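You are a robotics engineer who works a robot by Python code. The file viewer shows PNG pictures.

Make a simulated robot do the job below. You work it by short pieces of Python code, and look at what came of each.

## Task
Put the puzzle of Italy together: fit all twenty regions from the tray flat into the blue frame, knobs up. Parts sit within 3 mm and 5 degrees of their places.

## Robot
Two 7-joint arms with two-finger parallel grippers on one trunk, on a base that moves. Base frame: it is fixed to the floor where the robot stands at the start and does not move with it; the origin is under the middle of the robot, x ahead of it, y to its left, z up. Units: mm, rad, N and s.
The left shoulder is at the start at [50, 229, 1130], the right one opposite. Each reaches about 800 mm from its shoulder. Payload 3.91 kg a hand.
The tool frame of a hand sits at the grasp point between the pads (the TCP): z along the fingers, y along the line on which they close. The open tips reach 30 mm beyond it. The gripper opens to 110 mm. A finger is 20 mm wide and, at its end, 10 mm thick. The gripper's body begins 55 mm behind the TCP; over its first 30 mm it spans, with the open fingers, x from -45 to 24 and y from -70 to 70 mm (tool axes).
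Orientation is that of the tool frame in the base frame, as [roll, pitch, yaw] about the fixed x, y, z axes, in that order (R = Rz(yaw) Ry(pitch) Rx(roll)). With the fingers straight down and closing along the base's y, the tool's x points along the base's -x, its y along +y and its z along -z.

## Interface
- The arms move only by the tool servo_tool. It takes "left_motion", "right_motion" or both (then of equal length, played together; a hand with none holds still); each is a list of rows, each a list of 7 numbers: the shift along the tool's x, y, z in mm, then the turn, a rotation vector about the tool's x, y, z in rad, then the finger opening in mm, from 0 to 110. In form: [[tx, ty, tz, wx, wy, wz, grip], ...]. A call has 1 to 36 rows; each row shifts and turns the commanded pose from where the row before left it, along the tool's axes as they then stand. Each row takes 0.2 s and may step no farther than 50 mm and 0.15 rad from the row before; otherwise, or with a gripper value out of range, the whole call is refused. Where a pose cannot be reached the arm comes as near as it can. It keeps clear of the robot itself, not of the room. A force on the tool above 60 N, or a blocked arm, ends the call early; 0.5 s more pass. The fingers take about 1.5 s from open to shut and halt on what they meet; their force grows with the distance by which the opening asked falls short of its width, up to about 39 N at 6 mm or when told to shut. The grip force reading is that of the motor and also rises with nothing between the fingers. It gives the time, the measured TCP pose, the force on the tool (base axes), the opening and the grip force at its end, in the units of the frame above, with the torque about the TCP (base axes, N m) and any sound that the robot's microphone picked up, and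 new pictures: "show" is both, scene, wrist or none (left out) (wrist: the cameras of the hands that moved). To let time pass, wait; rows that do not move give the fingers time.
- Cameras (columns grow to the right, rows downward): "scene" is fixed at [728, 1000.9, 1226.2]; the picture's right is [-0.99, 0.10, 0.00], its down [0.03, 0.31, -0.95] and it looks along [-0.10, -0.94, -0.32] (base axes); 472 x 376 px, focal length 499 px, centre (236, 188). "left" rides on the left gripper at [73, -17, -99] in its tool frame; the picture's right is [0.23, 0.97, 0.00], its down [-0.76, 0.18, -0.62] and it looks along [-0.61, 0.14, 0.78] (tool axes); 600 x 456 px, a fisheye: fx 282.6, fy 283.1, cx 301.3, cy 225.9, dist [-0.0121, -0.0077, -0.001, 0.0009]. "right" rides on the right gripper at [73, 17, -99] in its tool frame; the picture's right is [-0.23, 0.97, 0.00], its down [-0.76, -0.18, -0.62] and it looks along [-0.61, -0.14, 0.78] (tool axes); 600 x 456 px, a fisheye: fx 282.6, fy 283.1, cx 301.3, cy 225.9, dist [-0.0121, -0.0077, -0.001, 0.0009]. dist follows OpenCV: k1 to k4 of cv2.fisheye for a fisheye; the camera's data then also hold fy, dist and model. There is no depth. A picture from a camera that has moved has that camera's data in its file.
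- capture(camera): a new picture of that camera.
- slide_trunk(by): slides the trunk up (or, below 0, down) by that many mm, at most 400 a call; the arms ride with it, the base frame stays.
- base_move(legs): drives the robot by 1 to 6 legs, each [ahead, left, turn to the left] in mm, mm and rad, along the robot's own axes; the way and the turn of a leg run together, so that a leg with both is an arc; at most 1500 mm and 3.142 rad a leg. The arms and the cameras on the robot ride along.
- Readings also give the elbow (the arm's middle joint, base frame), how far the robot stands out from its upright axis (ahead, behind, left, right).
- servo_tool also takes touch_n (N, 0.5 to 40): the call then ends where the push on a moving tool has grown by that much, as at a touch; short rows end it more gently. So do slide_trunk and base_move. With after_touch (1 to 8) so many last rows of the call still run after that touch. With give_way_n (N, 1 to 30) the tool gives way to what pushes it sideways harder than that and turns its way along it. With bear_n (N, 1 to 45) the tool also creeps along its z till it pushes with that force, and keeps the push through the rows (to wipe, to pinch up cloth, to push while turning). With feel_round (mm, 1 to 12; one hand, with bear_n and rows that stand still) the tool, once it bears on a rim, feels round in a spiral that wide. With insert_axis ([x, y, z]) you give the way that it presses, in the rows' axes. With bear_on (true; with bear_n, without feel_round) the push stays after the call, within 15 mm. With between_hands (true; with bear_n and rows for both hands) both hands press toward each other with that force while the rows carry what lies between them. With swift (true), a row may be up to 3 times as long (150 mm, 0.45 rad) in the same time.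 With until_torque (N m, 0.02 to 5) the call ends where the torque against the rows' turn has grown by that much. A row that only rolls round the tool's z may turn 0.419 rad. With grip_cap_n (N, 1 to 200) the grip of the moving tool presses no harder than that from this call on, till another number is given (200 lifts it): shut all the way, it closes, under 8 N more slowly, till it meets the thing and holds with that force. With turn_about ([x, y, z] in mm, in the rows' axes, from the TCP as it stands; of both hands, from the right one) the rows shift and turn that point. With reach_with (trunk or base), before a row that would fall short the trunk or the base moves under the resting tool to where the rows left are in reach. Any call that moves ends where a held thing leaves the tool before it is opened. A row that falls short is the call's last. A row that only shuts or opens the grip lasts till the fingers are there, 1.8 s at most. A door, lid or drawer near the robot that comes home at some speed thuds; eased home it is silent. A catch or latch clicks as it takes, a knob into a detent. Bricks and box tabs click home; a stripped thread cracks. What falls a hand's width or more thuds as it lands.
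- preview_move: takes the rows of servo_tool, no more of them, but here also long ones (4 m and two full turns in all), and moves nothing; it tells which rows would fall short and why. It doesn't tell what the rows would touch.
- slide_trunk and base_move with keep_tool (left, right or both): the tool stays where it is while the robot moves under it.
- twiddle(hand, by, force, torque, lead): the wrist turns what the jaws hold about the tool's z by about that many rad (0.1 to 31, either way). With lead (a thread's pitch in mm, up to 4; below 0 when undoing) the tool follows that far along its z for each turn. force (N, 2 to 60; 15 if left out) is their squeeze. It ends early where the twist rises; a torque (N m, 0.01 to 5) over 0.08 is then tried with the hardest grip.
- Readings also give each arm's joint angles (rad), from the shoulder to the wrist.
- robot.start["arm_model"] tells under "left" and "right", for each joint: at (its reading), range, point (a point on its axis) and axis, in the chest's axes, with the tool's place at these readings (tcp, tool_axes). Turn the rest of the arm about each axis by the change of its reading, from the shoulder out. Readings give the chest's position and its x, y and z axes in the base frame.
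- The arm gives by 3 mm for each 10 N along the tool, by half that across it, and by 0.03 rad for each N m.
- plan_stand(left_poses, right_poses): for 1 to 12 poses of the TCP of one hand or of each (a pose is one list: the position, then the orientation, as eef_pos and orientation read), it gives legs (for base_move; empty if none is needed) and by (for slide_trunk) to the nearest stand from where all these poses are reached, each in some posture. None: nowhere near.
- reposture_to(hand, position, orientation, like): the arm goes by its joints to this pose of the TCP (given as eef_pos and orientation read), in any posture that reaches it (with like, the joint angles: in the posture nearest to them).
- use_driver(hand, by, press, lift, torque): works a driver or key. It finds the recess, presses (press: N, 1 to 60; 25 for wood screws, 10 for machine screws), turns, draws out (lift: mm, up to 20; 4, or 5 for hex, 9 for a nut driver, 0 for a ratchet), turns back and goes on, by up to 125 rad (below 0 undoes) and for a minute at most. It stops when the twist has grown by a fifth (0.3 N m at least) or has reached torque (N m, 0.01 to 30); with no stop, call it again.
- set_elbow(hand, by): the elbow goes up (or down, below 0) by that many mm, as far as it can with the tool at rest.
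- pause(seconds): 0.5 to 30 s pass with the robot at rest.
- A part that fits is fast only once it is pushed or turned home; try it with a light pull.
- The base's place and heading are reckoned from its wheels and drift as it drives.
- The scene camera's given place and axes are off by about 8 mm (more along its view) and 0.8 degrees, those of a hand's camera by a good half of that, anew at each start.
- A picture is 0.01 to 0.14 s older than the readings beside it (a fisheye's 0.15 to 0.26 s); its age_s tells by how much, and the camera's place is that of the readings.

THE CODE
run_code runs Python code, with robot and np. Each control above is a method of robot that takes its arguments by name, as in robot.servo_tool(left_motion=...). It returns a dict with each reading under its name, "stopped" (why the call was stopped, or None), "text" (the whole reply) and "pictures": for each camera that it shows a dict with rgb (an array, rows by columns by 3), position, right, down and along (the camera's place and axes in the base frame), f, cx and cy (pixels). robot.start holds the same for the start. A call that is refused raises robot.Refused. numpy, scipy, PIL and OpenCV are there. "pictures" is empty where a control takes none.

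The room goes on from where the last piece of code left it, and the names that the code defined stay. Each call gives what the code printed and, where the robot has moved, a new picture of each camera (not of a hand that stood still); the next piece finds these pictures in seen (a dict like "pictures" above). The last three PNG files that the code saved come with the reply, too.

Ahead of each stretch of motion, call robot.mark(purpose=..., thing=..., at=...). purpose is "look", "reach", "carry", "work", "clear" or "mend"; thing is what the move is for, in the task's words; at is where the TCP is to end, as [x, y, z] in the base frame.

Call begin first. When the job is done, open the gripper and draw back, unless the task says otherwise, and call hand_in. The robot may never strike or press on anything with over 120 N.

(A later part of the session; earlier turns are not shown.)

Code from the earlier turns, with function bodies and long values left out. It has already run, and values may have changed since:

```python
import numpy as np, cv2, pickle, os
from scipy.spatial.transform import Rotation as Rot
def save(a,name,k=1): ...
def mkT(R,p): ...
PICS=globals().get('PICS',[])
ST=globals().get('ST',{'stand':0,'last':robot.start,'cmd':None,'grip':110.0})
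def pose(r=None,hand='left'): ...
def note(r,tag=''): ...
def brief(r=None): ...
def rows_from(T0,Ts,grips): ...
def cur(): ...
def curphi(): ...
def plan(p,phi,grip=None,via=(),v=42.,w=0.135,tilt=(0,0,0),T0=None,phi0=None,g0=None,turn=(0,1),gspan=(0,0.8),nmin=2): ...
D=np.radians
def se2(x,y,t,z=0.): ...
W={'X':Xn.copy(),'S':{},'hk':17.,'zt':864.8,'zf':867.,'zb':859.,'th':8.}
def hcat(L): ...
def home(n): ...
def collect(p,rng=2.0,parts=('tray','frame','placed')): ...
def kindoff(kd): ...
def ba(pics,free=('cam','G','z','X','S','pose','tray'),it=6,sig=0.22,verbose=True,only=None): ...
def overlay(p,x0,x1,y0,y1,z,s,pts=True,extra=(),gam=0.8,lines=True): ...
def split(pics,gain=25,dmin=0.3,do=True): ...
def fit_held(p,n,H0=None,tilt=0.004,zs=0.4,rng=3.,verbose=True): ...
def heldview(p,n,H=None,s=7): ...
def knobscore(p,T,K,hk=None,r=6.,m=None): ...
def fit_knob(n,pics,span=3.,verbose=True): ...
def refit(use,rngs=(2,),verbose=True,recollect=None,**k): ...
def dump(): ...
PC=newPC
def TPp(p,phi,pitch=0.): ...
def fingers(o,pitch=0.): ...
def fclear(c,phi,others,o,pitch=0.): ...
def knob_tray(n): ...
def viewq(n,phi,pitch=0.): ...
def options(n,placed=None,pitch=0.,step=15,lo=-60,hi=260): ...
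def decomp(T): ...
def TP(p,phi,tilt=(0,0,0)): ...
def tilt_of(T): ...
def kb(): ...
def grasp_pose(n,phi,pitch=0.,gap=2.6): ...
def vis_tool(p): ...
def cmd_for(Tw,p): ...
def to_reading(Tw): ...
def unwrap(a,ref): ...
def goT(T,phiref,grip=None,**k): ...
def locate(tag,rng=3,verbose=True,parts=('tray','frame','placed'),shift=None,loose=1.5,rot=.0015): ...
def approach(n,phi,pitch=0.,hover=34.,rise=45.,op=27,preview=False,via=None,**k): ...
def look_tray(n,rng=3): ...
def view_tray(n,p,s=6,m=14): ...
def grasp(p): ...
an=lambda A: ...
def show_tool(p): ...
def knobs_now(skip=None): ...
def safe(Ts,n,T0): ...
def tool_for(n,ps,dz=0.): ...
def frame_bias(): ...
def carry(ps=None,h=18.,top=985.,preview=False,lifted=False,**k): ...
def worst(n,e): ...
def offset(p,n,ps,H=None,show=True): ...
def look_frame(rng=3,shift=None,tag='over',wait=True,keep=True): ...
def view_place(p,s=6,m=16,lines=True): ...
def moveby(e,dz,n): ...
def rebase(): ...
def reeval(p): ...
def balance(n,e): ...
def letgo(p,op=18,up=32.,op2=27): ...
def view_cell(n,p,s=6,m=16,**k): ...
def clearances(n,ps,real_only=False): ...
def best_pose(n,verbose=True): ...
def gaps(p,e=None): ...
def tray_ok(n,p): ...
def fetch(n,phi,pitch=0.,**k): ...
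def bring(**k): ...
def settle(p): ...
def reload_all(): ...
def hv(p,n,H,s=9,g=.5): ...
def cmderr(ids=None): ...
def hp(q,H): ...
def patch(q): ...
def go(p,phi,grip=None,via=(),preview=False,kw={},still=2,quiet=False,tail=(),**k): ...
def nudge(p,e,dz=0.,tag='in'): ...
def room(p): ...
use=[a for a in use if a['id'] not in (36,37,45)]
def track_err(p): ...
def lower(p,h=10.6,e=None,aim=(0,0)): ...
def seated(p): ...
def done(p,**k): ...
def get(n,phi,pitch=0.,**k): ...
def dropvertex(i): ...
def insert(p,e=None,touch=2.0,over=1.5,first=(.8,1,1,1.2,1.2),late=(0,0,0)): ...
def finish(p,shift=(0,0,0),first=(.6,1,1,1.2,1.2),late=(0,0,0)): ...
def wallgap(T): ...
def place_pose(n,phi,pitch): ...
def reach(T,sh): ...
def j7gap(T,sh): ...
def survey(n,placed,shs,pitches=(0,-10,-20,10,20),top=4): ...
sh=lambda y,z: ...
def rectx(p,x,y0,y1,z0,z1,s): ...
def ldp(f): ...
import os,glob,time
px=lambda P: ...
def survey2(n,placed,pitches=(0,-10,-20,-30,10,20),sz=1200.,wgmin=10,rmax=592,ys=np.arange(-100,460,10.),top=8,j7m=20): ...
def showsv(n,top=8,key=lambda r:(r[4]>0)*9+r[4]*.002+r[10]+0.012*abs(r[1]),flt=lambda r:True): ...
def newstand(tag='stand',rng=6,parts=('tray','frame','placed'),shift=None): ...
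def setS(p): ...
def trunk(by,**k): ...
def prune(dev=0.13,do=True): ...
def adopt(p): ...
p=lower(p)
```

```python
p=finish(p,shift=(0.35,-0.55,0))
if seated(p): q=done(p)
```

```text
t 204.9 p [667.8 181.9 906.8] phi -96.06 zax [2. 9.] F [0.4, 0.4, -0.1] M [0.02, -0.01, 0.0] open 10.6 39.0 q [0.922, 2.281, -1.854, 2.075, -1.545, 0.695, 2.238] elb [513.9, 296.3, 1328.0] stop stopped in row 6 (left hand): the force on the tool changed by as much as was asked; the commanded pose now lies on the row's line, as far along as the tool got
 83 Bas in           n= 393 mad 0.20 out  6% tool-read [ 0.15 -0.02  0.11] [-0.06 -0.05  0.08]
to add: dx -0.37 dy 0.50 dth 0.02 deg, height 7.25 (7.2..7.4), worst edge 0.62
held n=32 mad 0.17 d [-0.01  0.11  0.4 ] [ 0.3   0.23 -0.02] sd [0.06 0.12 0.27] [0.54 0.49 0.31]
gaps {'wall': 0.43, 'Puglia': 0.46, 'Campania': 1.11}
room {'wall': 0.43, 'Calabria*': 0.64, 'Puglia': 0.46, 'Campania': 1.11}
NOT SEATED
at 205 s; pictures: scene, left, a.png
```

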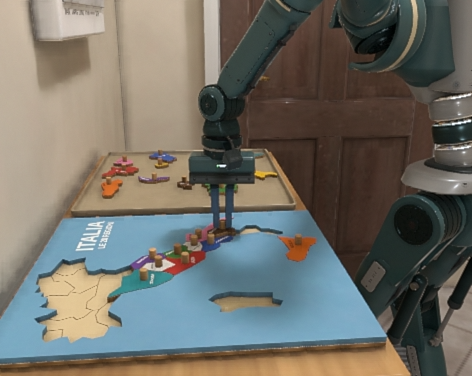

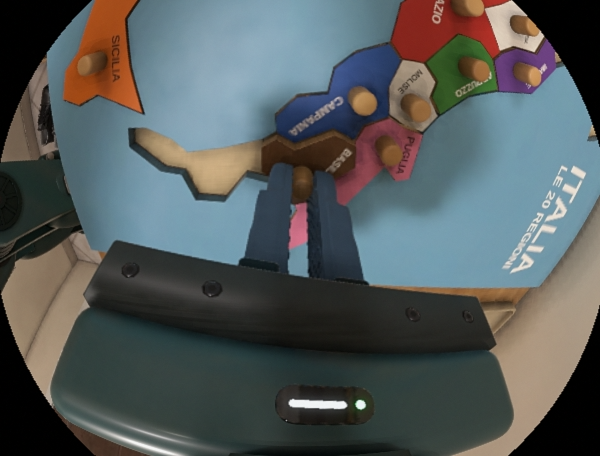

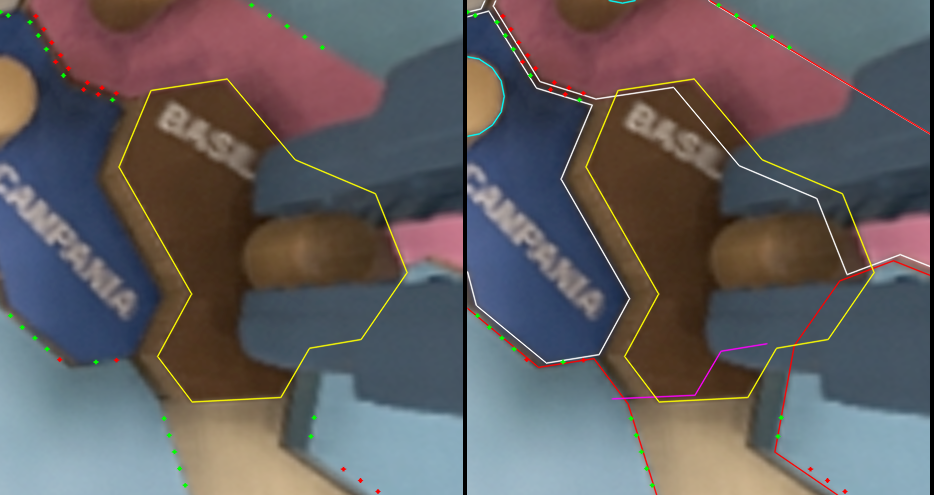

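```python
src='''
def posefit(pics,names=None,rngs=(2.5,2),apply=False):
    """poses of the placed pieces from these pictures alone"""
    names=names or ST['placed']; old={k:PC[k]['pose'].copy() for k in names}; keep=[(p['Tc'].copy(),p['obs'],p['rays'],p.get('res')) for p in pics]
    for rg in rngs:
        for p in pics: collect(p,rg)
        ba(pics,free=('cam','pose'),only=names,verbose=False)
    for k in names:
        c=sum(o[1]==k for p in pics for o in p['obs'])
        if c>5:
            e=PC[k]['pose']-old[k]; h=PC[k]['pose']-home(k); print('%-10s n=%3d moved %s %.2f deg (edge %.2f) | off home %s %.2f deg'%(k,c,e[:2].round(2),np.degrees(e[2]),worst(k,e),h[:2].round(2),np.degrees(h[2])))
    new={k:PC[k]['pose'].copy() for k in names}
    if not apply:
        for k in names: PC[k]['pose']=old[k]
        for p,(T,o,r,s) in zip(pics,keep): p['Tc']=T; p['obs']=o; p['rays']=r; p['res']=s
    return new
'''
open('/workdir/runs/start0/sd.py','a').write(src); exec(src)
for k in (82,83): print(k); posefit([PICS[k]])
save(hcat([overlay(PICS[k],600,740,90,260,W['zf'],5.5,lines=False,pts=False) for k in (82,83)]),'a.png'); print(ST['last']['text'][:900])
```

```text
82
Sicilia    n= 48 moved [0.01 0.03] -0.07 deg (edge 0.08) | off home [-0.19  0.36] -0.10 deg
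Puglia     n= 33 moved [ 0.19 -0.01] -0.20 deg (edge 0.24) | off home [ 0.13 -0.29] -0.09 deg
Campania   n= 46 moved [0.16 0.08] -0.06 deg (edge 0.19) | off home [-0.02 -0.47] 0.20 deg
Lazio      n= 38 moved [ 0.22 -0.14] -0.05 deg (edge 0.29) | off home [-0.21  0.25] -0.09 deg
Molise     n= 27 moved [ 0.06 -0.04] -0.63 deg (edge 0.31) | off home [-0.83  0.35] -1.93 deg
Abruzzo    n= 35 moved [ 0.32 -0.15] -0.20 deg (edge 0.39) | off home [0.03 0.67] 0.38 deg
Marche     n= 18 moved [0.38 0.16] 0.50 deg (edge 0.46) | off home [0.82 0.24] 0.22 deg
Umbria     n= 15 moved [ 0.28 -0.14] -0.16 deg (edge 0.36) | off home [-1.12 -0.37] -0.57 deg
83
Sicilia    n= 46 moved [ 0.06 -0.01] -0.06 deg (edge 0.11) | off home [-0.14  0.32] -0.08 deg
Puglia     n= 30 moved [ 0.34 -0.46] -0.30 deg (edge 0.61) | off home [ 0.28 -0.75] -0.19 deg
Campania   n= 37 moved [ 0.1  -0.21] 0.10 deg (edge 0.29) | off home [-0.09 -0.76] 0.36 deg
Lazio      n= 38 moved [ 0.23 -0.23] 0.03 deg (edge 0.34) | off home [-0.2   0.16] -0.02 deg
Molise     n= 26 moved [ 0.07 -0.07] -0.38 deg (edge 0.24) | off home [-0.82  0.32] -1.67 deg
Abruzzo    n= 37 moved [ 0.18 -0.28] -0.02 deg (edge 0.34) | off home [-0.11  0.54] 0.56 deg
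Marche     n= 16 moved [ 0.36 -0.04] 0.19 deg (edge 0.34) | off home [0.8  0.03] -0.09 deg
Umbria     n= 13 moved [ 0.27 -0.2 ] -0.10 deg (edge 0.36) | off home [-1.13 -0.43] -0.51 deg
time_s: 205.4
left_eef_pos: [667.8, 181.9, 906.9]
left_orientation: [3.141, -0.009, 1.465]
left_ft_force: [0.7, 0.3, 0.0]
left_mean force: [0.29, 0.52, -0.5]
left_moment: [0.03, -0.01, 0.03]
left_opening: 10.6
left_grip_force: 39.3
left_joint angles: [0.922, 2.283, -1.854, 2.075, -1.543, 0.695, 2.238]
left_elbow: [513.9, 296.3, 1328.0]
right_eef_pos: [212.7, -375.5, 1198.2]
right_orientation: [-3.141, 0.001, 2.088]
right_ft_force: [0.4, 1.0, 0.0]
right_mean force: [-0.59, 0.0, 0.04]
right_moment: [0.01, 0.0, 0.01]
right_opening: 110.0
right_grip_force: 0.1
right_joint angles: [1.672, 0.595, -1.066, 2.066, -1.203, 2.011, -1.566]
right_elbow: [-27.7, -493.1, 1253.7]
trunk travel left (down, up): [-438.0, 65.0]
robot x, y, heading: [149.7, -29.8, -1.054]
stands out: [386.0, 295.0, 611.0, 457.0]
chest position: [151.4, -27.3, 1217.2]
chest axes: [[0.4961, -0.8683, 0.0], [0.8683, 0.4961, 0.0]
at 205 s; pictures: a.png
```

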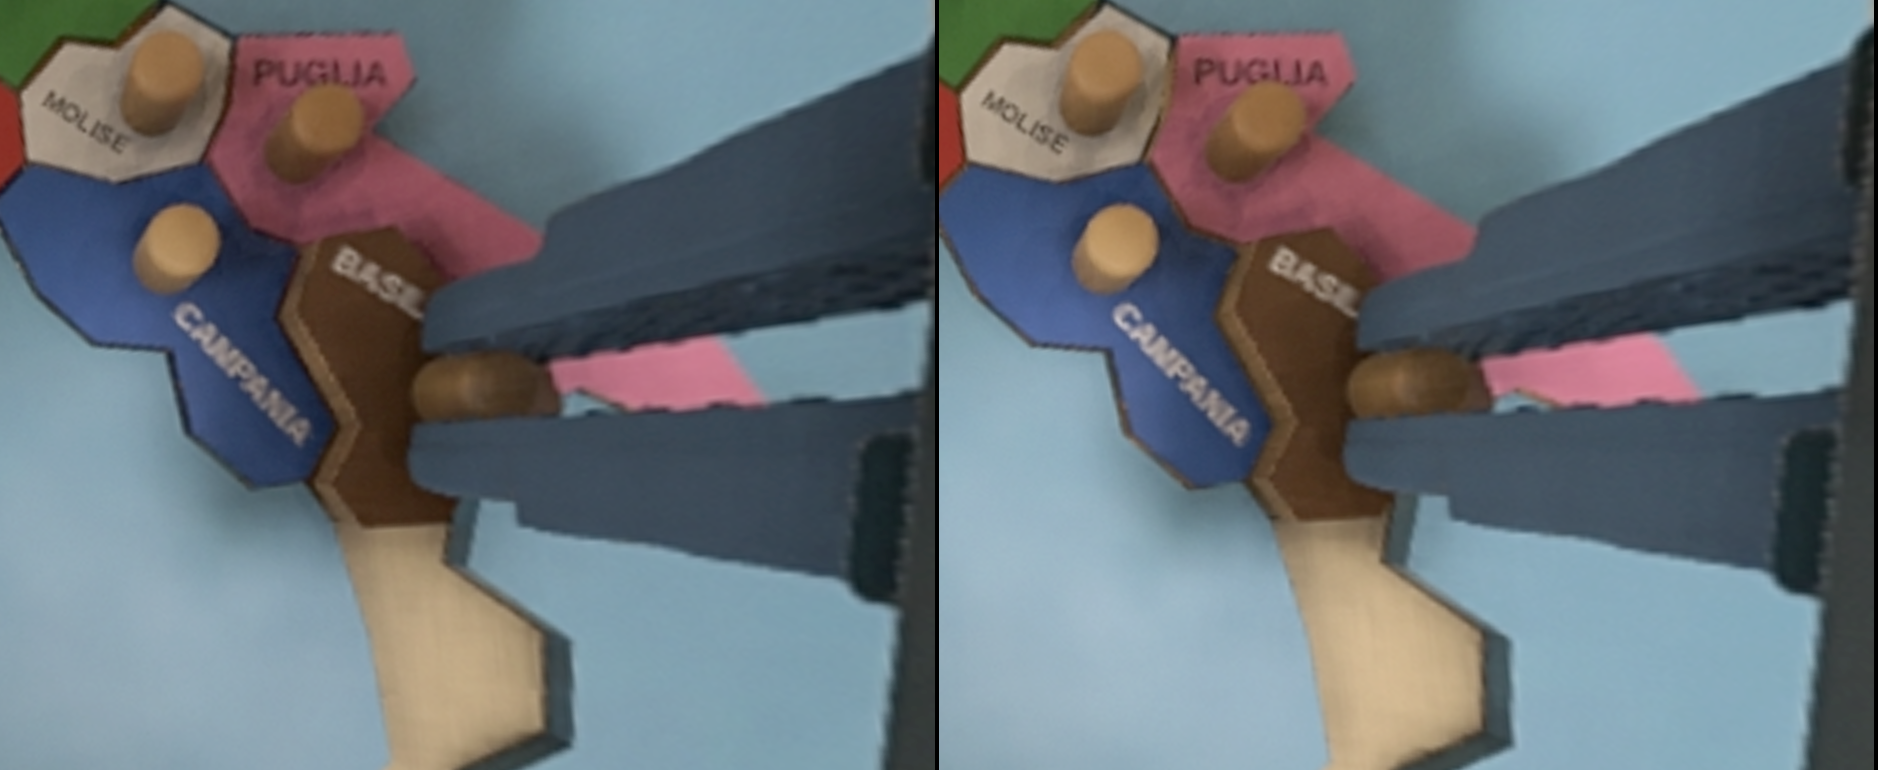

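```python
p=finish(p,shift=(-0.1,0.1,0),first=(.8,1.2,1.5))
if seated(p): q=done(p)
```

```text
t 207.6 p [667.4 181.6 899.7] phi -96.06 zax [2. 9.] F [0.2, -0.2, 0.4] M [0.02, 0.03, 0.0] open 10.6 38.8 q [0.922, 2.265, -1.873, 2.066, -1.557, 0.675, 2.248] elb [520.4, 296.3, 1325.7] stop stopped in row 8 (left hand): the force on the tool changed by as much as was asked; the commanded pose now lies on the row's line, as far along as the tool got
 84 Bas in           n= 396 mad 0.21 out  6% tool-read [0.34 0.12 0.23] [-0.04 -0.02  0.04]
to add: dx 0.09 dy 0.10 dth 0.01 deg, height 0.52 (0.5..0.6), worst edge 0.14
held n=31 mad 0.31 d [-0.21  1.97  1.19] [ 0.35 -0.95 -0.39] sd [0.07 0.14 0.33] [0.55 0.51 0.25]
gaps {'wall': 0.49, 'Puglia': 1.04, 'Campania': 0.98}
room {'wall': 0.49, 'Calabria*': 0.74, 'Puglia': 1.04, 'Campania': 0.98}
SEATED
 85 Bas left         n= 478 mad 0.22 out  5% tool-read [ 0.81 -0.7   0.26] [0.02 0.03 0.06]
Basilicata lies off by [-0.27 -0.91] -0.59 deg worst edge 1.12 pts 29 None
 85 Bas left         n= 477 mad 0.19 out  4% tool-read [ 0.77 -0.68  0.28] [0.04 0.04 0.04]
X [ 1.72  0.47 -3.7 ] [ 0.   -0.34 -0.1 ] {'zt': 864.11, 'zf': 865.94, 'zb': 858.16, 'th': 8.91, 'dp': 0.61, 'dw': 0.25}
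{'Sic': (-0.2, 0.4, -0.1), 'Pug': (0.0, -0.3, 0.1), 'Cam': (-0.1, -0.6, 0.3), 'Laz': (-0.4, 0.3, -0.0), 'Mol': (-0.8, 0.4, -1.3), 'Abr': (-0.2, 0.7, 0.6), 'Mar': (0.5, 0.1, -0.3), 'Umb': (-1.4, -0.3, -0.4), 'Tos': (-0.0, 0.4, 0.2), 'Bas': (-0.2, -0.9, -0.6)}
at 210 s; pictures: scene, left, a.png, b.png
```

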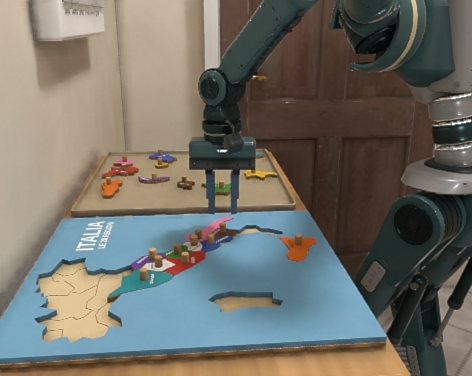

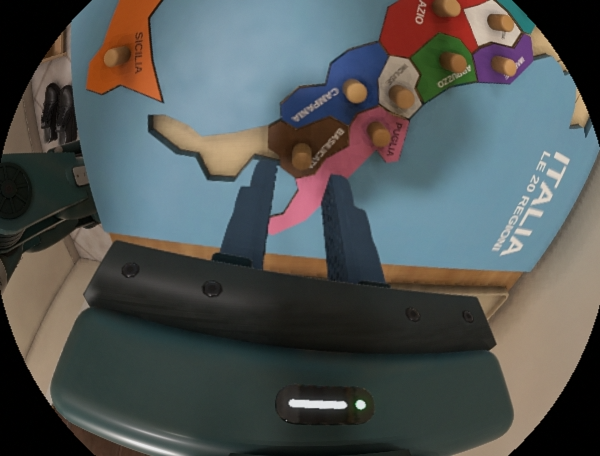

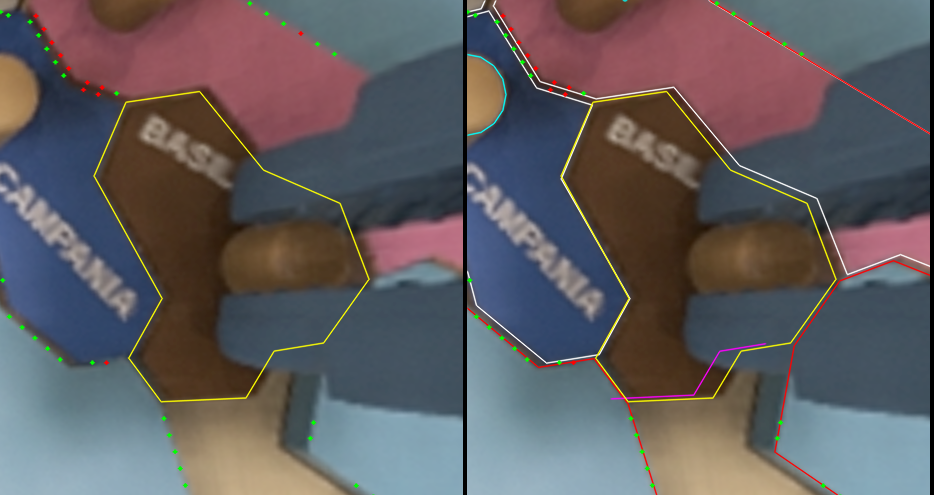

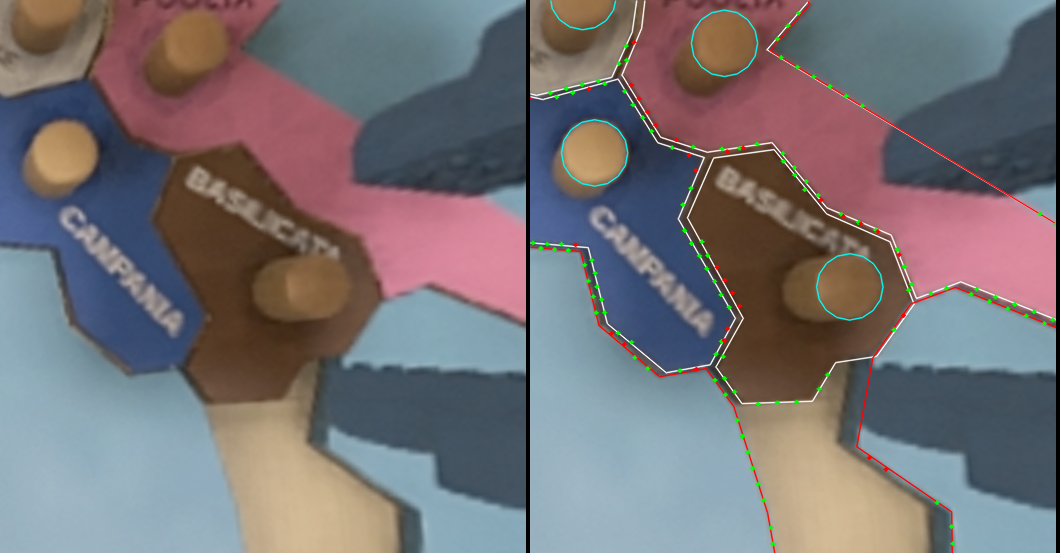

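```python
src='''
if not hasattr(collect,'wrapped'): collect0=collect
def dropold(p):
    k=[i for i,o in enumerate(p['obs']) if not(o[0]==3 and p['id']<PC[o[1]].get('pfrom',0))]; p['obs']=[p['obs'][i] for i in k]; p['rays']=p['rays'][k]; return p['obs']
def collect(p,rng=2.0,parts=('tray','frame','placed')): collect0(p,rng,parts); return dropold(p)
collect.wrapped=True
def moved(n,since):
    PC[n]['pfrom']=since
    for p in use: dropold(p)
def offs(): print({k[:3]:(*(PC[k]['pose']-home(k))[:2].round(1).tolist(),round(float(np.degrees(PC[k]['pose'][2])),1)) for k in ST['placed']})
'''
open('/workdir/runs/start0/sd.py','a').write(src); exec(src)
moved('Puglia',83); moved('Campania',83); refit(use,(2,2),recollect=use[-5:],verbose=3,it=4); offs(); split(use); prune(do=False); best_pose('Calabria')
save(hcat([view_cell('Calabria',PICS[k],s=8,m=8) for k in (85,13,15,31)]),'a.png'); options('Calabria',lo=100,hi=280,step=10)
```

```text
83 Bas in           n= 394 mad 0.12 out  3% tool-read [ 0.11 -0.    0.16] [-0.04 -0.04  0.05]
 84 Bas in           n= 398 mad 0.14 out  2% tool-read [0.28 0.13 0.27] [-0.01 -0.01  0.01]
 85 Bas left         n= 477 mad 0.17 out  5% tool-read [ 0.79 -0.68  0.32] [0.04 0.04 0.04]
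X [ 1.73  0.46 -3.71] [ 0.   -0.34 -0.1 ] {'zt': 864.11, 'zf': 865.92, 'zb': 858.14, 'th': 8.92, 'dp': 0.61, 'dw': 0.25}
{'Sic': (-0.2, 0.4, -0.1), 'Pug': (0.2, -0.5, -0.1), 'Cam': (-0.1, -0.6, 0.3), 'Laz': (-0.4, 0.4, -0.0), 'Mol': (-0.8, 0.4, -1.3), 'Abr': (-0.2, 0.8, 0.6), 'Mar': (0.5, 0.1, -0.3), 'Umb': (-1.4, -0.3, -0.4), 'Tos': (-0.0, 0.4, 0.2), 'Bas': (-0.2, -0.9, -0.6)}
aim [-0.02 -0.04] -0.08 deg {'wall': np.float64(0.75), 'Basilicata': np.float64(0.52)}
Calabria tray [ 560. -337.] place [615. 174.] turn -49
  pick  100 place   51 | room tray 139.8 frame  29.0 | seen 0.55 err 0.37
  pick  110 place   61 | room tray 136.1 frame  27.1 | seen 0.57 err 0.31
  pick  120 place   71 | room tray 132.9 frame  26.1 | seen 0.56 err 0.30
  pick  130 place   81 | room tray 130.3 frame  26.3 | seen 0.60 err 0.28
  pick  140 place   91 | room tray 128.5 frame  27.5 | seen 0.56 err 0.31
  pick  150 place  101 | room tray 127.6 frame  28.5 | seen 0.45 err 0.40
  pick  160 place  111 | room tray 127.6 frame  27.9 | seen 0.42 err 0.69
  pick  170 place  121 | room tray 128.6 frame  26.5 | seen 0.44 err 0.65
  pick  180 place  131 | room tray 129.5 frame  26.1 | seen 0.43 err 0.56
  pick  190 place  141 | room tray 128.1 frame  26.8 | seen 0.40 err 0.86
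  pick  200 place  151 | room tray 127.5 frame  28.5 | seen 0.41 err 0.71
  pick  210 place  161 | room tray 127.9 frame  31.1 | seen 0.42 err 0.79
  pick  220 place  171 | room tray 129.1 frame  34.2 | seen 0.40 err 0.95
  pick  230 place  181 | room tray 131.2 frame  36.8 | seen 0.50 err 0.31
  pick  240 place  191 | room tray 134.0 frame  38.5 | seen 0.55 err 0.28
  pick  250 place  201 | room tray 137.4 frame  37.2 | seen 0.61 err 0.26
  pick  260 place  211 | room tray 141.3 frame  34.9 | seen 0.67 err 0.25
  pick  270 place  221 | room tray 143.0 frame  31.7 | seen 0.70 err 0.25
at 210 s; pictures: none, as the robot has not moved
```

```python
im=hcat([view_cell('Calabria',PICS[k],s=8,m=8) for k in (85,13,15,31)]); print(im.shape); save(im,'c.png')
```

```text
(862, 2016, 3)
at 210 s; pictures: none, as the robot has not moved
```

```python
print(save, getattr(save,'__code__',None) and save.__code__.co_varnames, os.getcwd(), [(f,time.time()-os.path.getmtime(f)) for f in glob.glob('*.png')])
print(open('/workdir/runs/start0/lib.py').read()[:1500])
```

```text
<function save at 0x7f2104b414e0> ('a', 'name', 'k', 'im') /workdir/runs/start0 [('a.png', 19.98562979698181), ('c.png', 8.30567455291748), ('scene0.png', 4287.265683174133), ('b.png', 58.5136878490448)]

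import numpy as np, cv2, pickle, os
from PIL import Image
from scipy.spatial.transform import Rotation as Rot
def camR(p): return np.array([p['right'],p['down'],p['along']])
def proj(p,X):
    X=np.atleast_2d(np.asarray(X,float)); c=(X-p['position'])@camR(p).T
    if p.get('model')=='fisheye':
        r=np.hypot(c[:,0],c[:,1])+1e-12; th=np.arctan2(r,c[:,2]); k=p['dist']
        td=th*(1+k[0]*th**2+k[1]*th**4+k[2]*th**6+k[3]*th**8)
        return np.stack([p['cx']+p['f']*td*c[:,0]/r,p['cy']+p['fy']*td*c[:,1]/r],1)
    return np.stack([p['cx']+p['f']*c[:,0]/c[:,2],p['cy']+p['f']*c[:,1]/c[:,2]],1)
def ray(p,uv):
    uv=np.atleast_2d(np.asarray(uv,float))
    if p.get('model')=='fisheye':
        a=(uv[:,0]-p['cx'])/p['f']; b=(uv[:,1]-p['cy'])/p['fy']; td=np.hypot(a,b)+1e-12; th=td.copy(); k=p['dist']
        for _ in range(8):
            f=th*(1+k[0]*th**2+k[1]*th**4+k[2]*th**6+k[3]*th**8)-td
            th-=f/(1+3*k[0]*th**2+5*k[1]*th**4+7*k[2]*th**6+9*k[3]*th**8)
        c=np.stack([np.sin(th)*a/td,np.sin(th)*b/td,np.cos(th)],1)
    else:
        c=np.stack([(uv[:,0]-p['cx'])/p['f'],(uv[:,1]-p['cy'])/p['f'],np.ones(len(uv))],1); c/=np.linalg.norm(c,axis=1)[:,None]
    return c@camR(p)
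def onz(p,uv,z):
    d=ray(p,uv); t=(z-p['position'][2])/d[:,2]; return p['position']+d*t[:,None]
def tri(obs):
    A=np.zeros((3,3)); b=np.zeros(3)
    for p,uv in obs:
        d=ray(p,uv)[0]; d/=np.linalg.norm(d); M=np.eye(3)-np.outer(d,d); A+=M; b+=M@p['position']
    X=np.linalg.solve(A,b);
at 210 s; pictures: none, as the robot has not moved
```

```python
save(hcat([view_cell('Calabria',PICS[k],s=7.5,m=8) for k in (85,13,15,31)]),'a.png')
```

```text
at 210 s; pictures: a.png
```

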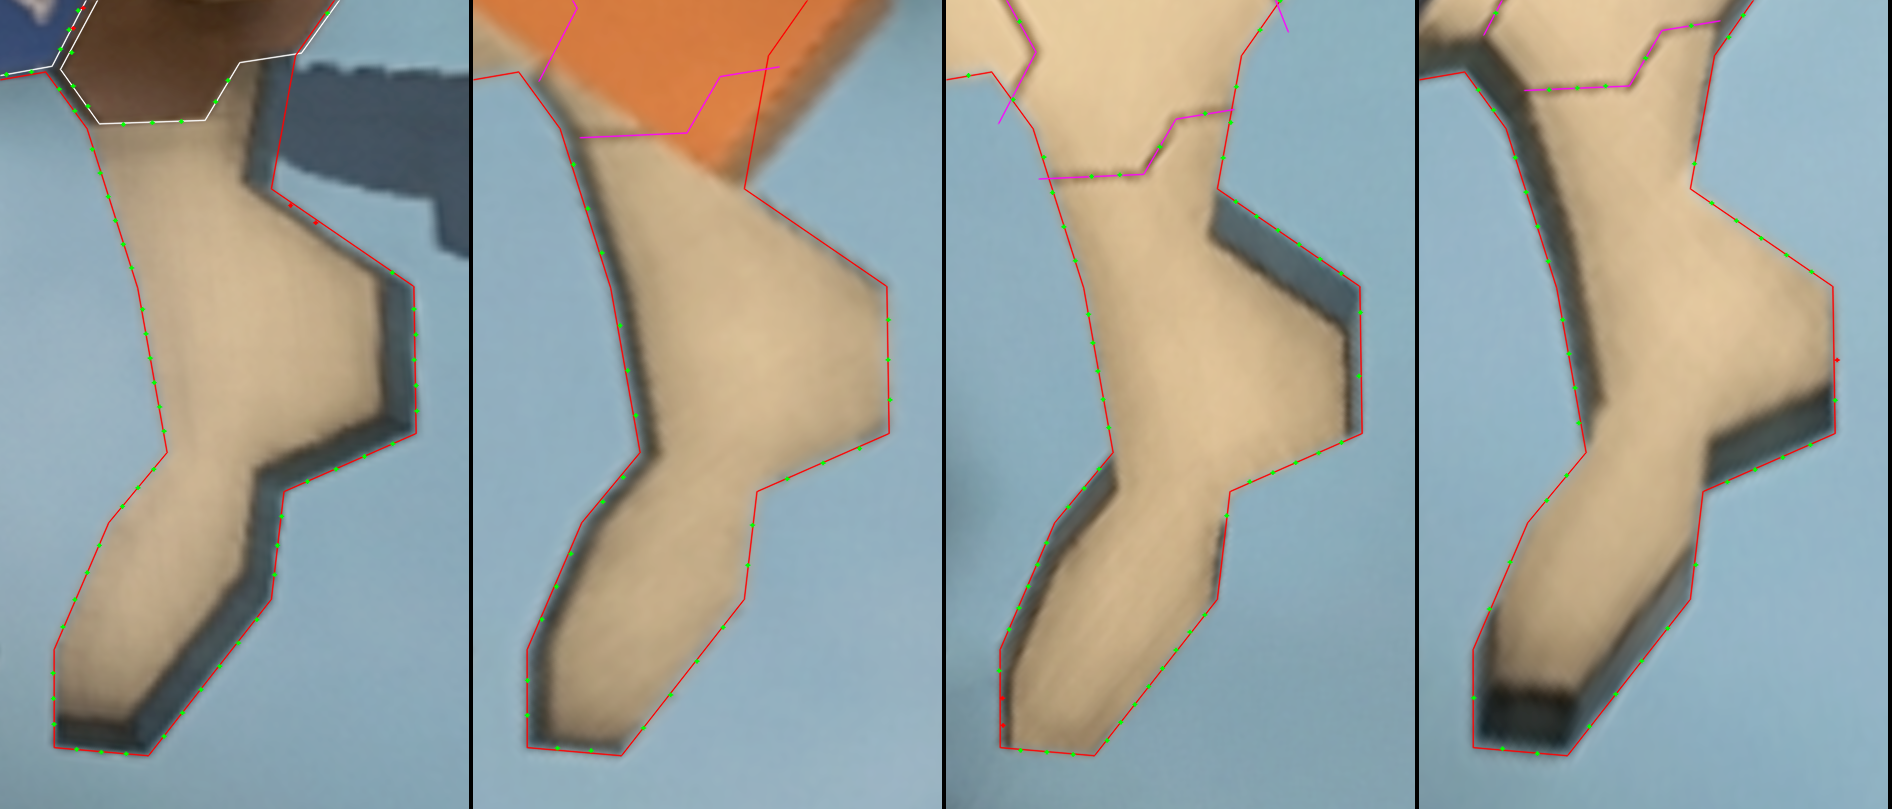

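```python
q=get('Calabria',130)
if q is not None:
    p=bring()
    if p is not None and np.hypot(*p['e'][:2])<4: p=lower(p); room(p)
```

```text
every row is in reach 25
t 215.4 p [ 561.1 -333.3  926.6] phi 130.10 zax [ 3. -1.] F [0.6, -0.1, -0.1] M [-0.02, 0.04, 0.04] open 27.2 0.1 q [1.056, 0.735, -1.19, 1.707, -1.943, 1.637, 1.066] elb [648.1, -49.6, 1106.7] stop None
  err [1.96 0.79 0.24] [-0.03 -0.14  0.02] rows 25
 86 Cal over         n=  70 mad 0.16 out  1% tool-read [ 1.03 -0.08  0.54] [-0.03  0.05  0.04]
Calabria knob moved [-0.31  0.35] pics [86]
tray pose moved [-0.31 -0.13] -0.1 knob [-0.78 -0.13] pts 37
to go [ -3.19  -1.04 -30.81] [ 0.03  0.09 -0.01]
tray fit 37 good 1.00
t 217.9 p [ 559.7 -334.9  896.3] phi 130.10 zax [ 3. -1.] F [-0.1, 0.1, 0.5] M [0.02, 0.01, 0.0] open 27.2 0.1 q [1.011, 0.717, -1.216, 1.669, -1.986, 1.576, 1.056] elb [644.9, -44.0, 1093.4] stop None
  err [3.75 0.23 0.75] [-0.06 -0.24  0.03] rows 8
t 219.1 p [ 558.9 -335.4  895.5] phi 130.10 zax [-7.  2.] F [0.4, 0.5, -0.3] M [0.0, 0.0, -0.02] open 10.6 39.0 q [1.009, 0.719, -1.213, 1.663, -1.977, 1.573, 1.047] elb [644.9, -44.0, 1093.4] stop None
 87 Cal grip         n=  21 mad 0.20 out  9% tool-read [0.79 0.   0.54] [-0.01 -0.05  0.01]
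held n=48 mad 0.18 d [ 0.73 -0.02  0.11] [ 0.13 -0.03  0.35] sd [0.06 0.1  0.16] [0.16 0.13 0.1 ]
knob in tool [-1.27  0.28 -0.64]
 87 Cal grip         n=  21 mad 0.20 out  9% tool-read [0.53 0.11 0.44] [ 0.   -0.02 -0.01]
X [ 1.75  0.44 -3.73] [ 0.   -0.34 -0.1 ] {'zt': 864.11, 'zf': 865.92, 'zb': 858.14, 'th': 8.92, 'dp': 0.61, 'dw': 0.25}
held n=48 mad 0.19 d [0.51 0.23 0.04] [ 0.06 -0.01  0.26] sd [0.05 0.07 0.1 ] [0.11 0.1  0.09]
every row is in reach 20 clear of knobs (np.float64(10.0), 16, np.float64(10.0), np.float64(-4.2)) top z 974
t 223.4 p [615.7 175.2 918.7] phi 81.39 zax [-4.  2.] F [0.4, -0.2, 0.5] M [-0.03, 0.0, 0.01] open 10.6 38.3 q [0.892, 2.393, -1.895, 2.26, -1.669, 0.656, -0.843] elb [483.8, 301.4, 1346.8] stop None
  err [ 0.52 -0.87  1.28] [-0.23  0.05  0.42] rows 20
 88 Cal over         n= 277 mad 0.23 out  6% tool-read [-0.46  0.08 -0.37] [-0.06  0.06 -0.1 ]
held n=45 mad 0.26 d [-0.06 -0.17  0.04] [ 0.08  0.01 -0.11] sd [0.06 0.07 0.11] [0.11 0.1  0.09]
to add: dx 0.01 dy -0.15 dth -0.28 deg, height 19.74, worst edge 0.32
 88 Cal over         n= 277 mad 0.20 out  5% tool-read [-0.41  0.06 -0.36] [-0.04  0.07 -0.09]
X [ 1.76  0.45 -3.73] [ 0.   -0.34 -0.09] {'zt': 864.11, 'zf': 865.93, 'zb': 858.15, 'th': 8.94, 'dp': 0.61, 'dw': 0.25}
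held n=48 mad 0.18 d [0.49 0.25 0.04] [ 0.06 -0.01  0.25] sd [0.05 0.07 0.1 ] [0.11 0.1  0.09]
aim [ 0.   -0.03] -0.06 deg {'wall': np.float64(0.78), 'Basilicata': np.float64(0.59)}
held n=45 mad 0.25 d [-0.06 -0.16  0.04] [ 0.07  0.01 -0.11] sd [0.06 0.07 0.11] [0.11 0.1  0.09]
to add: dx 0.02 dy -0.15 dth -0.27 deg, height 19.72, worst edge 0.32
play now [-0.57 -0.28] 0.29
 89 Cal low          n= 266 mad 0.18 out  5% tool-read [ 0.09 -0.29 -0.33] [ 0.01 -0.03  0.01]
held n=48 mad 0.20 d [-0.16 -0.11  0.02] [ 0.06 -0.04 -0.11] sd [0.06 0.07 0.11] [0.11 0.1  0.09]
to add: dx 0.56 dy 0.69 dth -0.25 deg, height 10.59, worst edge 1.14
asked [-0.27 -0.29] -0.04 got [-0.54 -0.85] -0.02
gaps {'wall': -0.25, 'Basilicata': 1.36}
room {'wall': -0.25, 'Basilicata': 1.36}
at 226 s; pictures: scene, left, a.png, b.png
```

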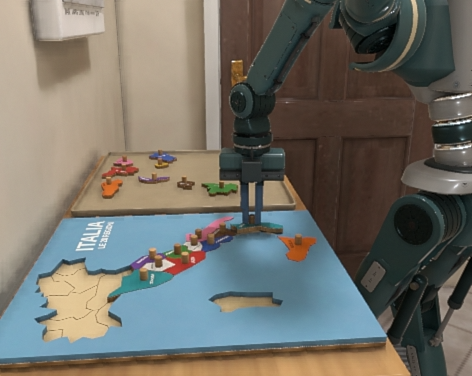

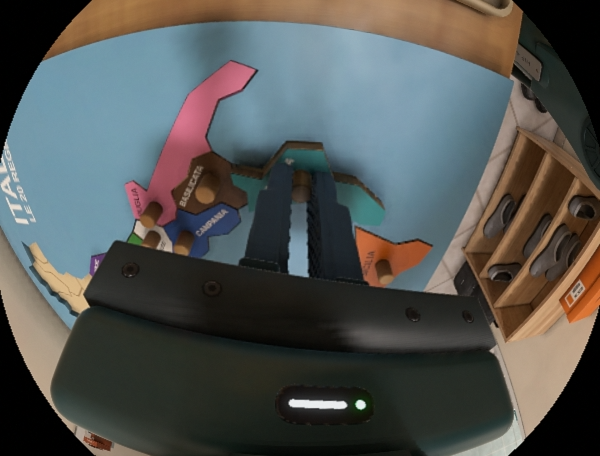

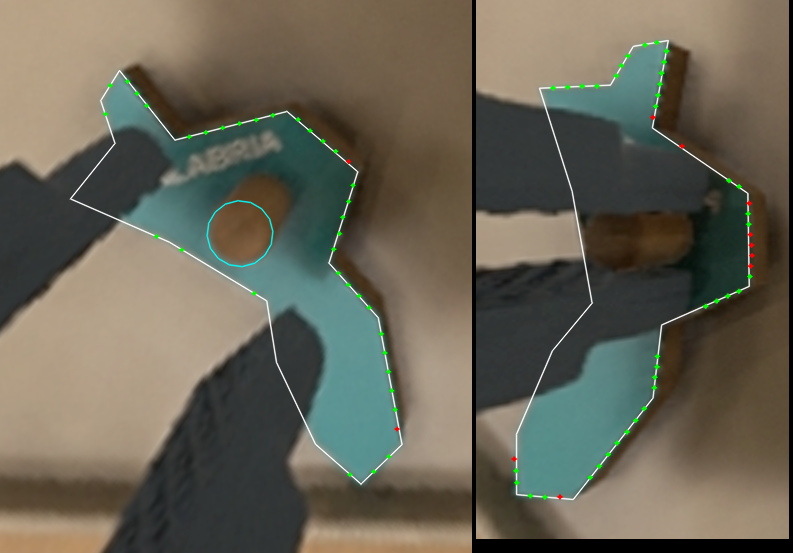

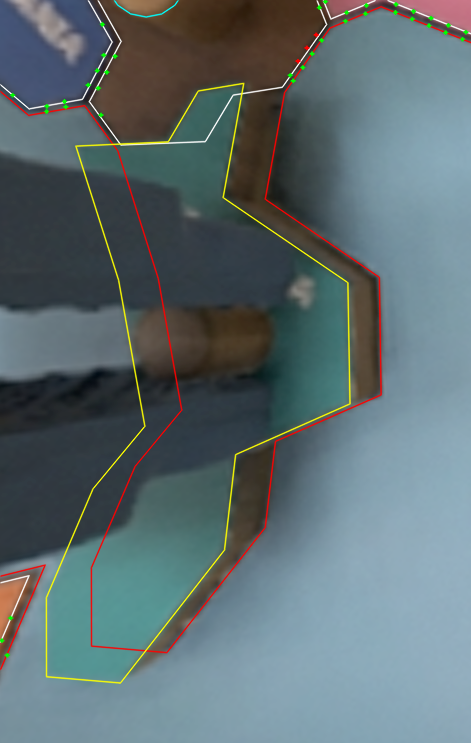

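```python
p=finish(p,shift=(0.45,0.55,D(-0.15)),first=(0.3,.5,.8,1,1.2))
if seated(p): q=done(p)
```

```text
t 228.6 p [614.5 177.3 898.7] phi 81.28 zax [-7.  5.] F [-0.8, 0.0, -0.2] M [0.0, 0.0, -0.02] open 10.6 39.0 q [0.904, 2.332, -1.95, 2.231, -1.735, 0.616, -0.785] elb [501.1, 305.2, 1337.3] stop stopped in row 11 (left hand): the force on the tool changed by as much as was asked; the commanded pose now lies on the row's line, as far along as the tool got
 90 Cal in           n= 263 mad 0.20 out  6% tool-read [ 1.23 -0.18 -0.05] [-0.04 -0.    0.02]
to add: dx -0.62 dy -0.35 dth -0.32 deg, height 0.37 (0.2..0.5), worst edge 0.77
held n=35 mad 0.13 d [-0.16  0.32 -0.46] [ 0.25  0.06 -0.01] sd [0.17 0.17 0.31] [0.35 0.49 0.3 ]
gaps {'wall': 0.41, 'Basilicata': -0.02}
room {'wall': 0.41, 'Basilicata': -0.02}
SEATED
 91 Cal left         n= 336 mad 0.17 out  5% tool-read [ 0.24 -0.5   1.09] [-0.    0.08 -0.02]
Calabria lies off by [0.41 0.21] 0.17 deg worst edge 0.47 pts 37 None
 91 Cal left         n= 335 mad 0.15 out  4% tool-read [ 0.12 -0.43  1.07] [ 0.01  0.08 -0.02]
X [ 1.76  0.41 -3.75] [ 0.   -0.34 -0.1 ] {'zt': 864.11, 'zf': 865.94, 'zb': 858.16, 'th': 8.94, 'dp': 0.61, 'dw': 0.25}
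{'Sic': (-0.2, 0.4, -0.1), 'Pug': (0.2, -0.7, -0.1), 'Cam': (-0.1, -0.5, 0.3), 'Laz': (-0.4, 0.4, -0.0), 'Mol': (-0.8, 0.4, -1.3), 'Abr': (-0.2, 0.8, 0.6), 'Mar': (0.5, 0.1, -0.3), 'Umb': (-1.4, -0.3, -0.4), 'Tos': (-0.0, 0.4, 0.2), 'Bas': (0.3, -0.6, 0.6), 'Cal': (0.4, 0.2, 0.2)}
at 231 s; pictures: scene, left, a.png, b.png
```

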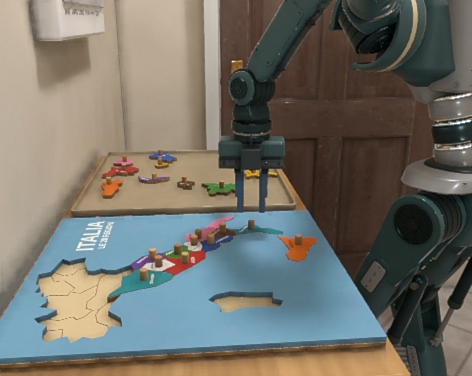

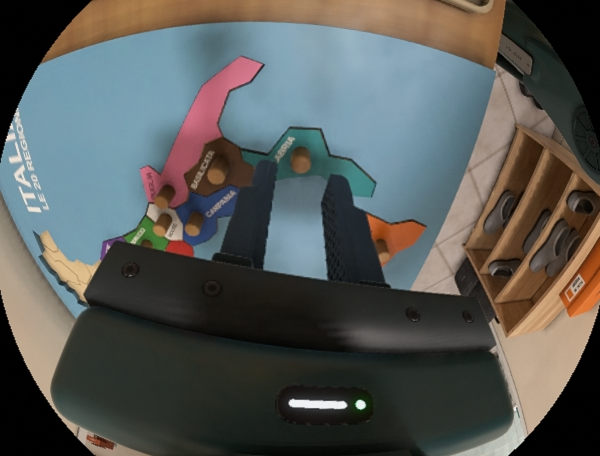

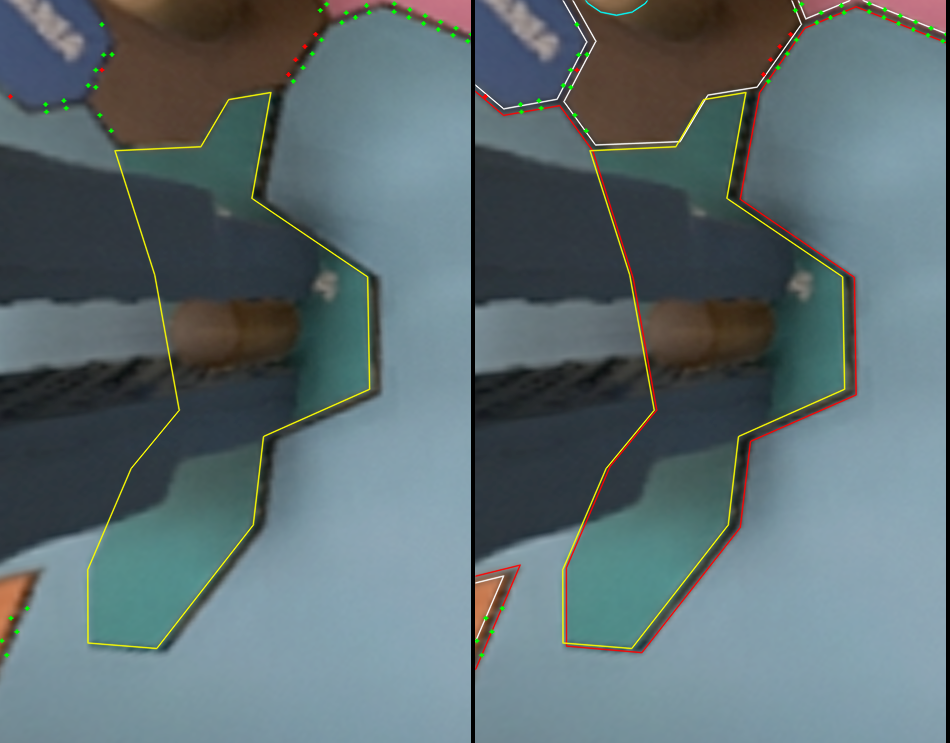

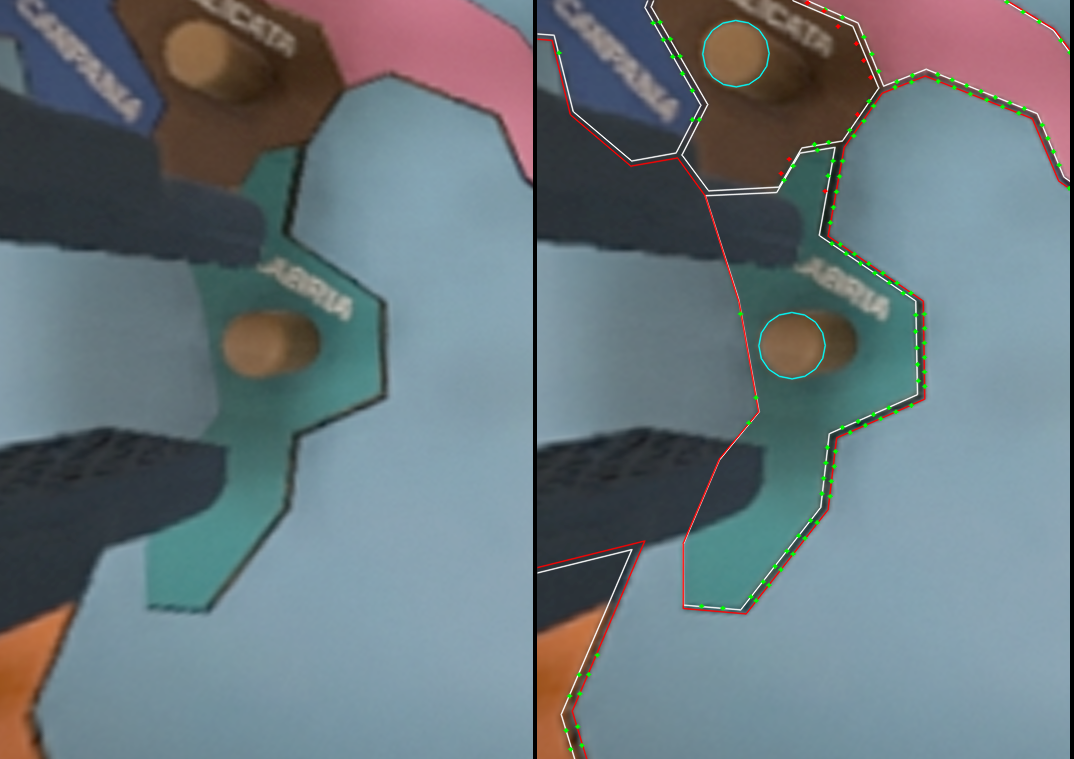

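```python
src='''
def tryjob(n,f,pt,dy=0.,dz=0.,dy2=None,full=False):
    """preview of the whole pick and place; dy: as if the base stood so much farther left"""
    A=to_reading(grasp_pose(n,D(f),D(pt))); B=to_reading(place_pose(n,D(f),D(pt))); rot=(-PC[n]['tray'][2]+np.pi)%(2*np.pi)-np.pi; sh=np.array([0,-dy,-dz]); s2=np.array([0,-(dy if dy2 is None else dy2),-dz])
    T0=cur(); ph0=curphi(); Ts=[]; pa=A[:3,3]+sh; pb=B[:3,3]+s2; ta=tilt_of(A); up=np.array([0,0,60.]); p0=T0[:3,3]+[0,0,30]
    for s in (.25,.5,.75,1): Ts.append(TP(p0+(pa+up-p0)*s,ph0+(D(f)-ph0)*s,tilt_of(T0)*(1-s)+ta*s))
    Ts.append(TP(pa-[0,0,2],D(f),ta))
    for s in (0,.25,.5,.75,1): Ts.append(TP(pa+up+(pb-pa)*s,D(f)+rot*s,ta))
    Ts.append(TP(pb-[0,0,2],D(f)+rot,ta))
    t=robot.preview_move(left_motion=rows_from(T0,Ts,[27]*len(Ts)))['text']; return t if full else ('ok' if t.startswith('every') else t[:150])
def table(n,fs,pts,wgmin=8,**k):
    rot=(-PC[n]['tray'][2]+np.pi)%(2*np.pi)-np.pi; ot=[knob_tray(j) for j in PC if j!=n and j not in ST['placed']]; op=[PC[j]['K'] for j in ST['placed']]; print(n,'turn %.0f'%np.degrees(rot))
    for f in fs:
        for pt in pts:
            A=grasp_pose(n,D(f),D(pt)); B=place_pose(n,D(f),D(pt)); wg=min(wallgap(A),wallgap(B))
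            if wg<wgmin: continue
            rm=min(fclear(knob_tray(n),D(f),ot,26,D(pt)),fclear(PC[n]['K'],D(f)+rot,op,18,D(pt)))
            print('  %4d %3d wall %3.0f %3.0f room %4.1f seen %.2f err %.2f'%(f,pt,wallgap(A),wallgap(B),rm,*viewq(n,D(f),D(pt))),tryjob(n,f,pt,**k))
'''
open('/workdir/runs/start0/sd.py','a').write(src); exec(src)
moved('Basilicata',90); t=time.time(); table('Emilia',(10,20,25,30,35,40),(-15,-20,-25,-30)); print(time.time()-t)
```

```text
Emilia turn -16
    10 -15 wall  20  97 room 31.4 seen 0.74 err 0.23 left hand would fall short: row 10, 11 (row 10: joint 7 at its end (1 is at the shoulder); short by 40.0 mm and 0.035 rad; another posture of the arm 
    10 -20 wall  28 105 room 30.2 seen 0.75 err 0.23 left hand would fall short: row 10, 11 (row 10: joint 7 at its end (1 is at the shoulder); short by 35.0 mm and 0.017 rad; another posture of the arm 
    10 -25 wall  36 113 room 29.1 seen 0.76 err 0.22 left hand would fall short: row 10, 11 (row 10: joint 7 at its end (1 is at the shoulder); short by 27.0 mm and 0.017 rad; another posture of the arm 
    10 -30 wall  44 121 room 28.0 seen 0.79 err 0.22 ok
    20 -15 wall  12  96 room 28.4 seen 0.75 err 0.22 ok
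    20 -20 wall  19 103 room 27.2 seen 0.77 err 0.22 ok
    20 -25 wall  27 111 room 26.1 seen 0.78 err 0.22 ok
    20 -30 wall  34 119 room 25.0 seen 0.80 err 0.22 ok
    25 -15 wall   8  91 room 26.9 seen 0.74 err 0.22 ok
    25 -20 wall  15  99 room 25.8 seen 0.76 err 0.22 ok
    25 -25 wall  22 106 room 24.7 seen 0.77 err 0.22 ok
    25 -30 wall  29 114 room 23.6 seen 0.79 err 0.22 ok
    30 -20 wall  11  94 room 24.5 seen 0.73 err 0.22 ok
    30 -25 wall  18 102 room 23.5 seen 0.75 err 0.22 ok
    30 -30 wall  25 109 room 22.5 seen 0.77 err 0.22 ok
    35 -20 wall   8  90 room 23.5 seen 0.70 err 0.24 ok
    35 -25 wall  15  97 room 22.6 seen 0.72 err 0.23 ok
    35 -30 wall  21 105 room 21.6 seen 0.73 err 0.23 ok
    40 -25 wall  11  93 room 22.0 seen 0.69 err 0.25 ok
    40 -30 wall  17 100 room 21.2 seen 0.71 err 0.24 ok
8.36013913154602
at 231 s; pictures: scene
```

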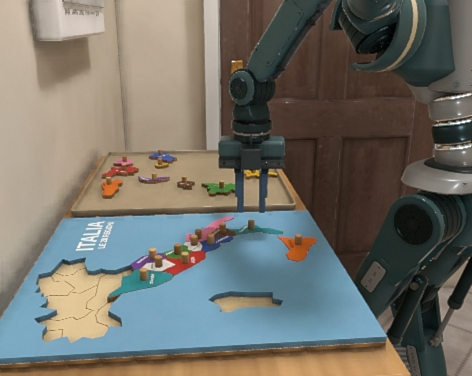

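```python
src='''
def pathgap(Ts):
    S=se2(*W['S'].get(ST['stand'],(0,0,0))); g=[wallgap(S@T) for T in Ts]; return round(float(min(g)),1),int(np.argmin(g))
def go(p,phi,grip=None,via=(),preview=False,kw={},still=2,quiet=False,tail=(),**k):
    Ts,Gp=plan(np.asarray(p,float)+[0,0,sum(tail)],phi,grip,via,**k)
    for d in tail: Ts.append(mkT(Ts[-1][:3,:3],Ts[-1][:3,3]-[0,0,d])); Gp.append(Gp[-1])
    Ts+=[Ts[-1]]*still; Gp+=[Gp[-1]]*still; rs=rows_from(cur(),Ts,Gp); wg=pathgap(Ts)
    for a in rs[len(rs)-still:]: a[:6]=[0.]*6
    if preview:
        if wg[0]<ST.get('wgmin',8): return 'WALL %s'%(wg,),len(rs)
        return robot.preview_move(left_motion=rs[:36])['text']+' wall %s'%(wg,),len(rs)
    for i in range(0,len(rs),36):
        r=note(robot.servo_tool(left_motion=rs[i:i+36],**kw),'go')
        if r['stopped']: break
    ST['grip']=Gp[-1]; ST['phi']=phi; ST['cmd']=None if r['stopped'] else Ts[-1]
    if not quiet or r['stopped']:
        brief(r); T=pose(r); print('  err',(T[:3,3]-Ts[-1][:3,3]).round(2),np.degrees(Rot.from_matrix(T[:3,:3]@Ts[-1][:3,:3].T).as_rotvec()).round(2),'rows',len(rs))
    return r
'''
open('/workdir/runs/start0/sd.py','a').write(src); exec(src)
n='Emilia'; k0=knob_tray(n); p=approach(n,D(25),D(-22),turn=(0.08,0.75))
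if p is not None: print(tray_ok(n,p)); save(view_tray(n,p,s=6),'a.png')
```

```text
every row is in reach wall (18.0, 12) 16
t 234.5 p [ 900.6 -130.9  930.8] phi 25.07 zax [342. 159.] F [-0.5, -0.5, 0.4] M [-0.01, -0.01, 0.02] open 26.9 0.0 q [0.848, 1.187, -0.922, 1.271, -2.189, 1.447, -1.595] elb [671.7, 90.6, 1141.4] stop None
  err [-0.53 -2.7   1.84] [ 0.05 -0.17 -0.01] rows 16
 92 Emi over         n= 151 mad 0.13 out  1% tool-read [-0.64  1.14 -1.19] [ 0.04 -0.04 -0.04]
Emilia knob moved [0.75 0.88] pics [92]
tray pose moved [-0.09 -0.09] -0.07 knob [0.4  0.97] pts 58
to go [  2.16   2.83 -30.23] [-0.05  0.25  0.05]
tray fit 58 good 1.00
True
at 235 s; pictures: scene, left, a.png
```

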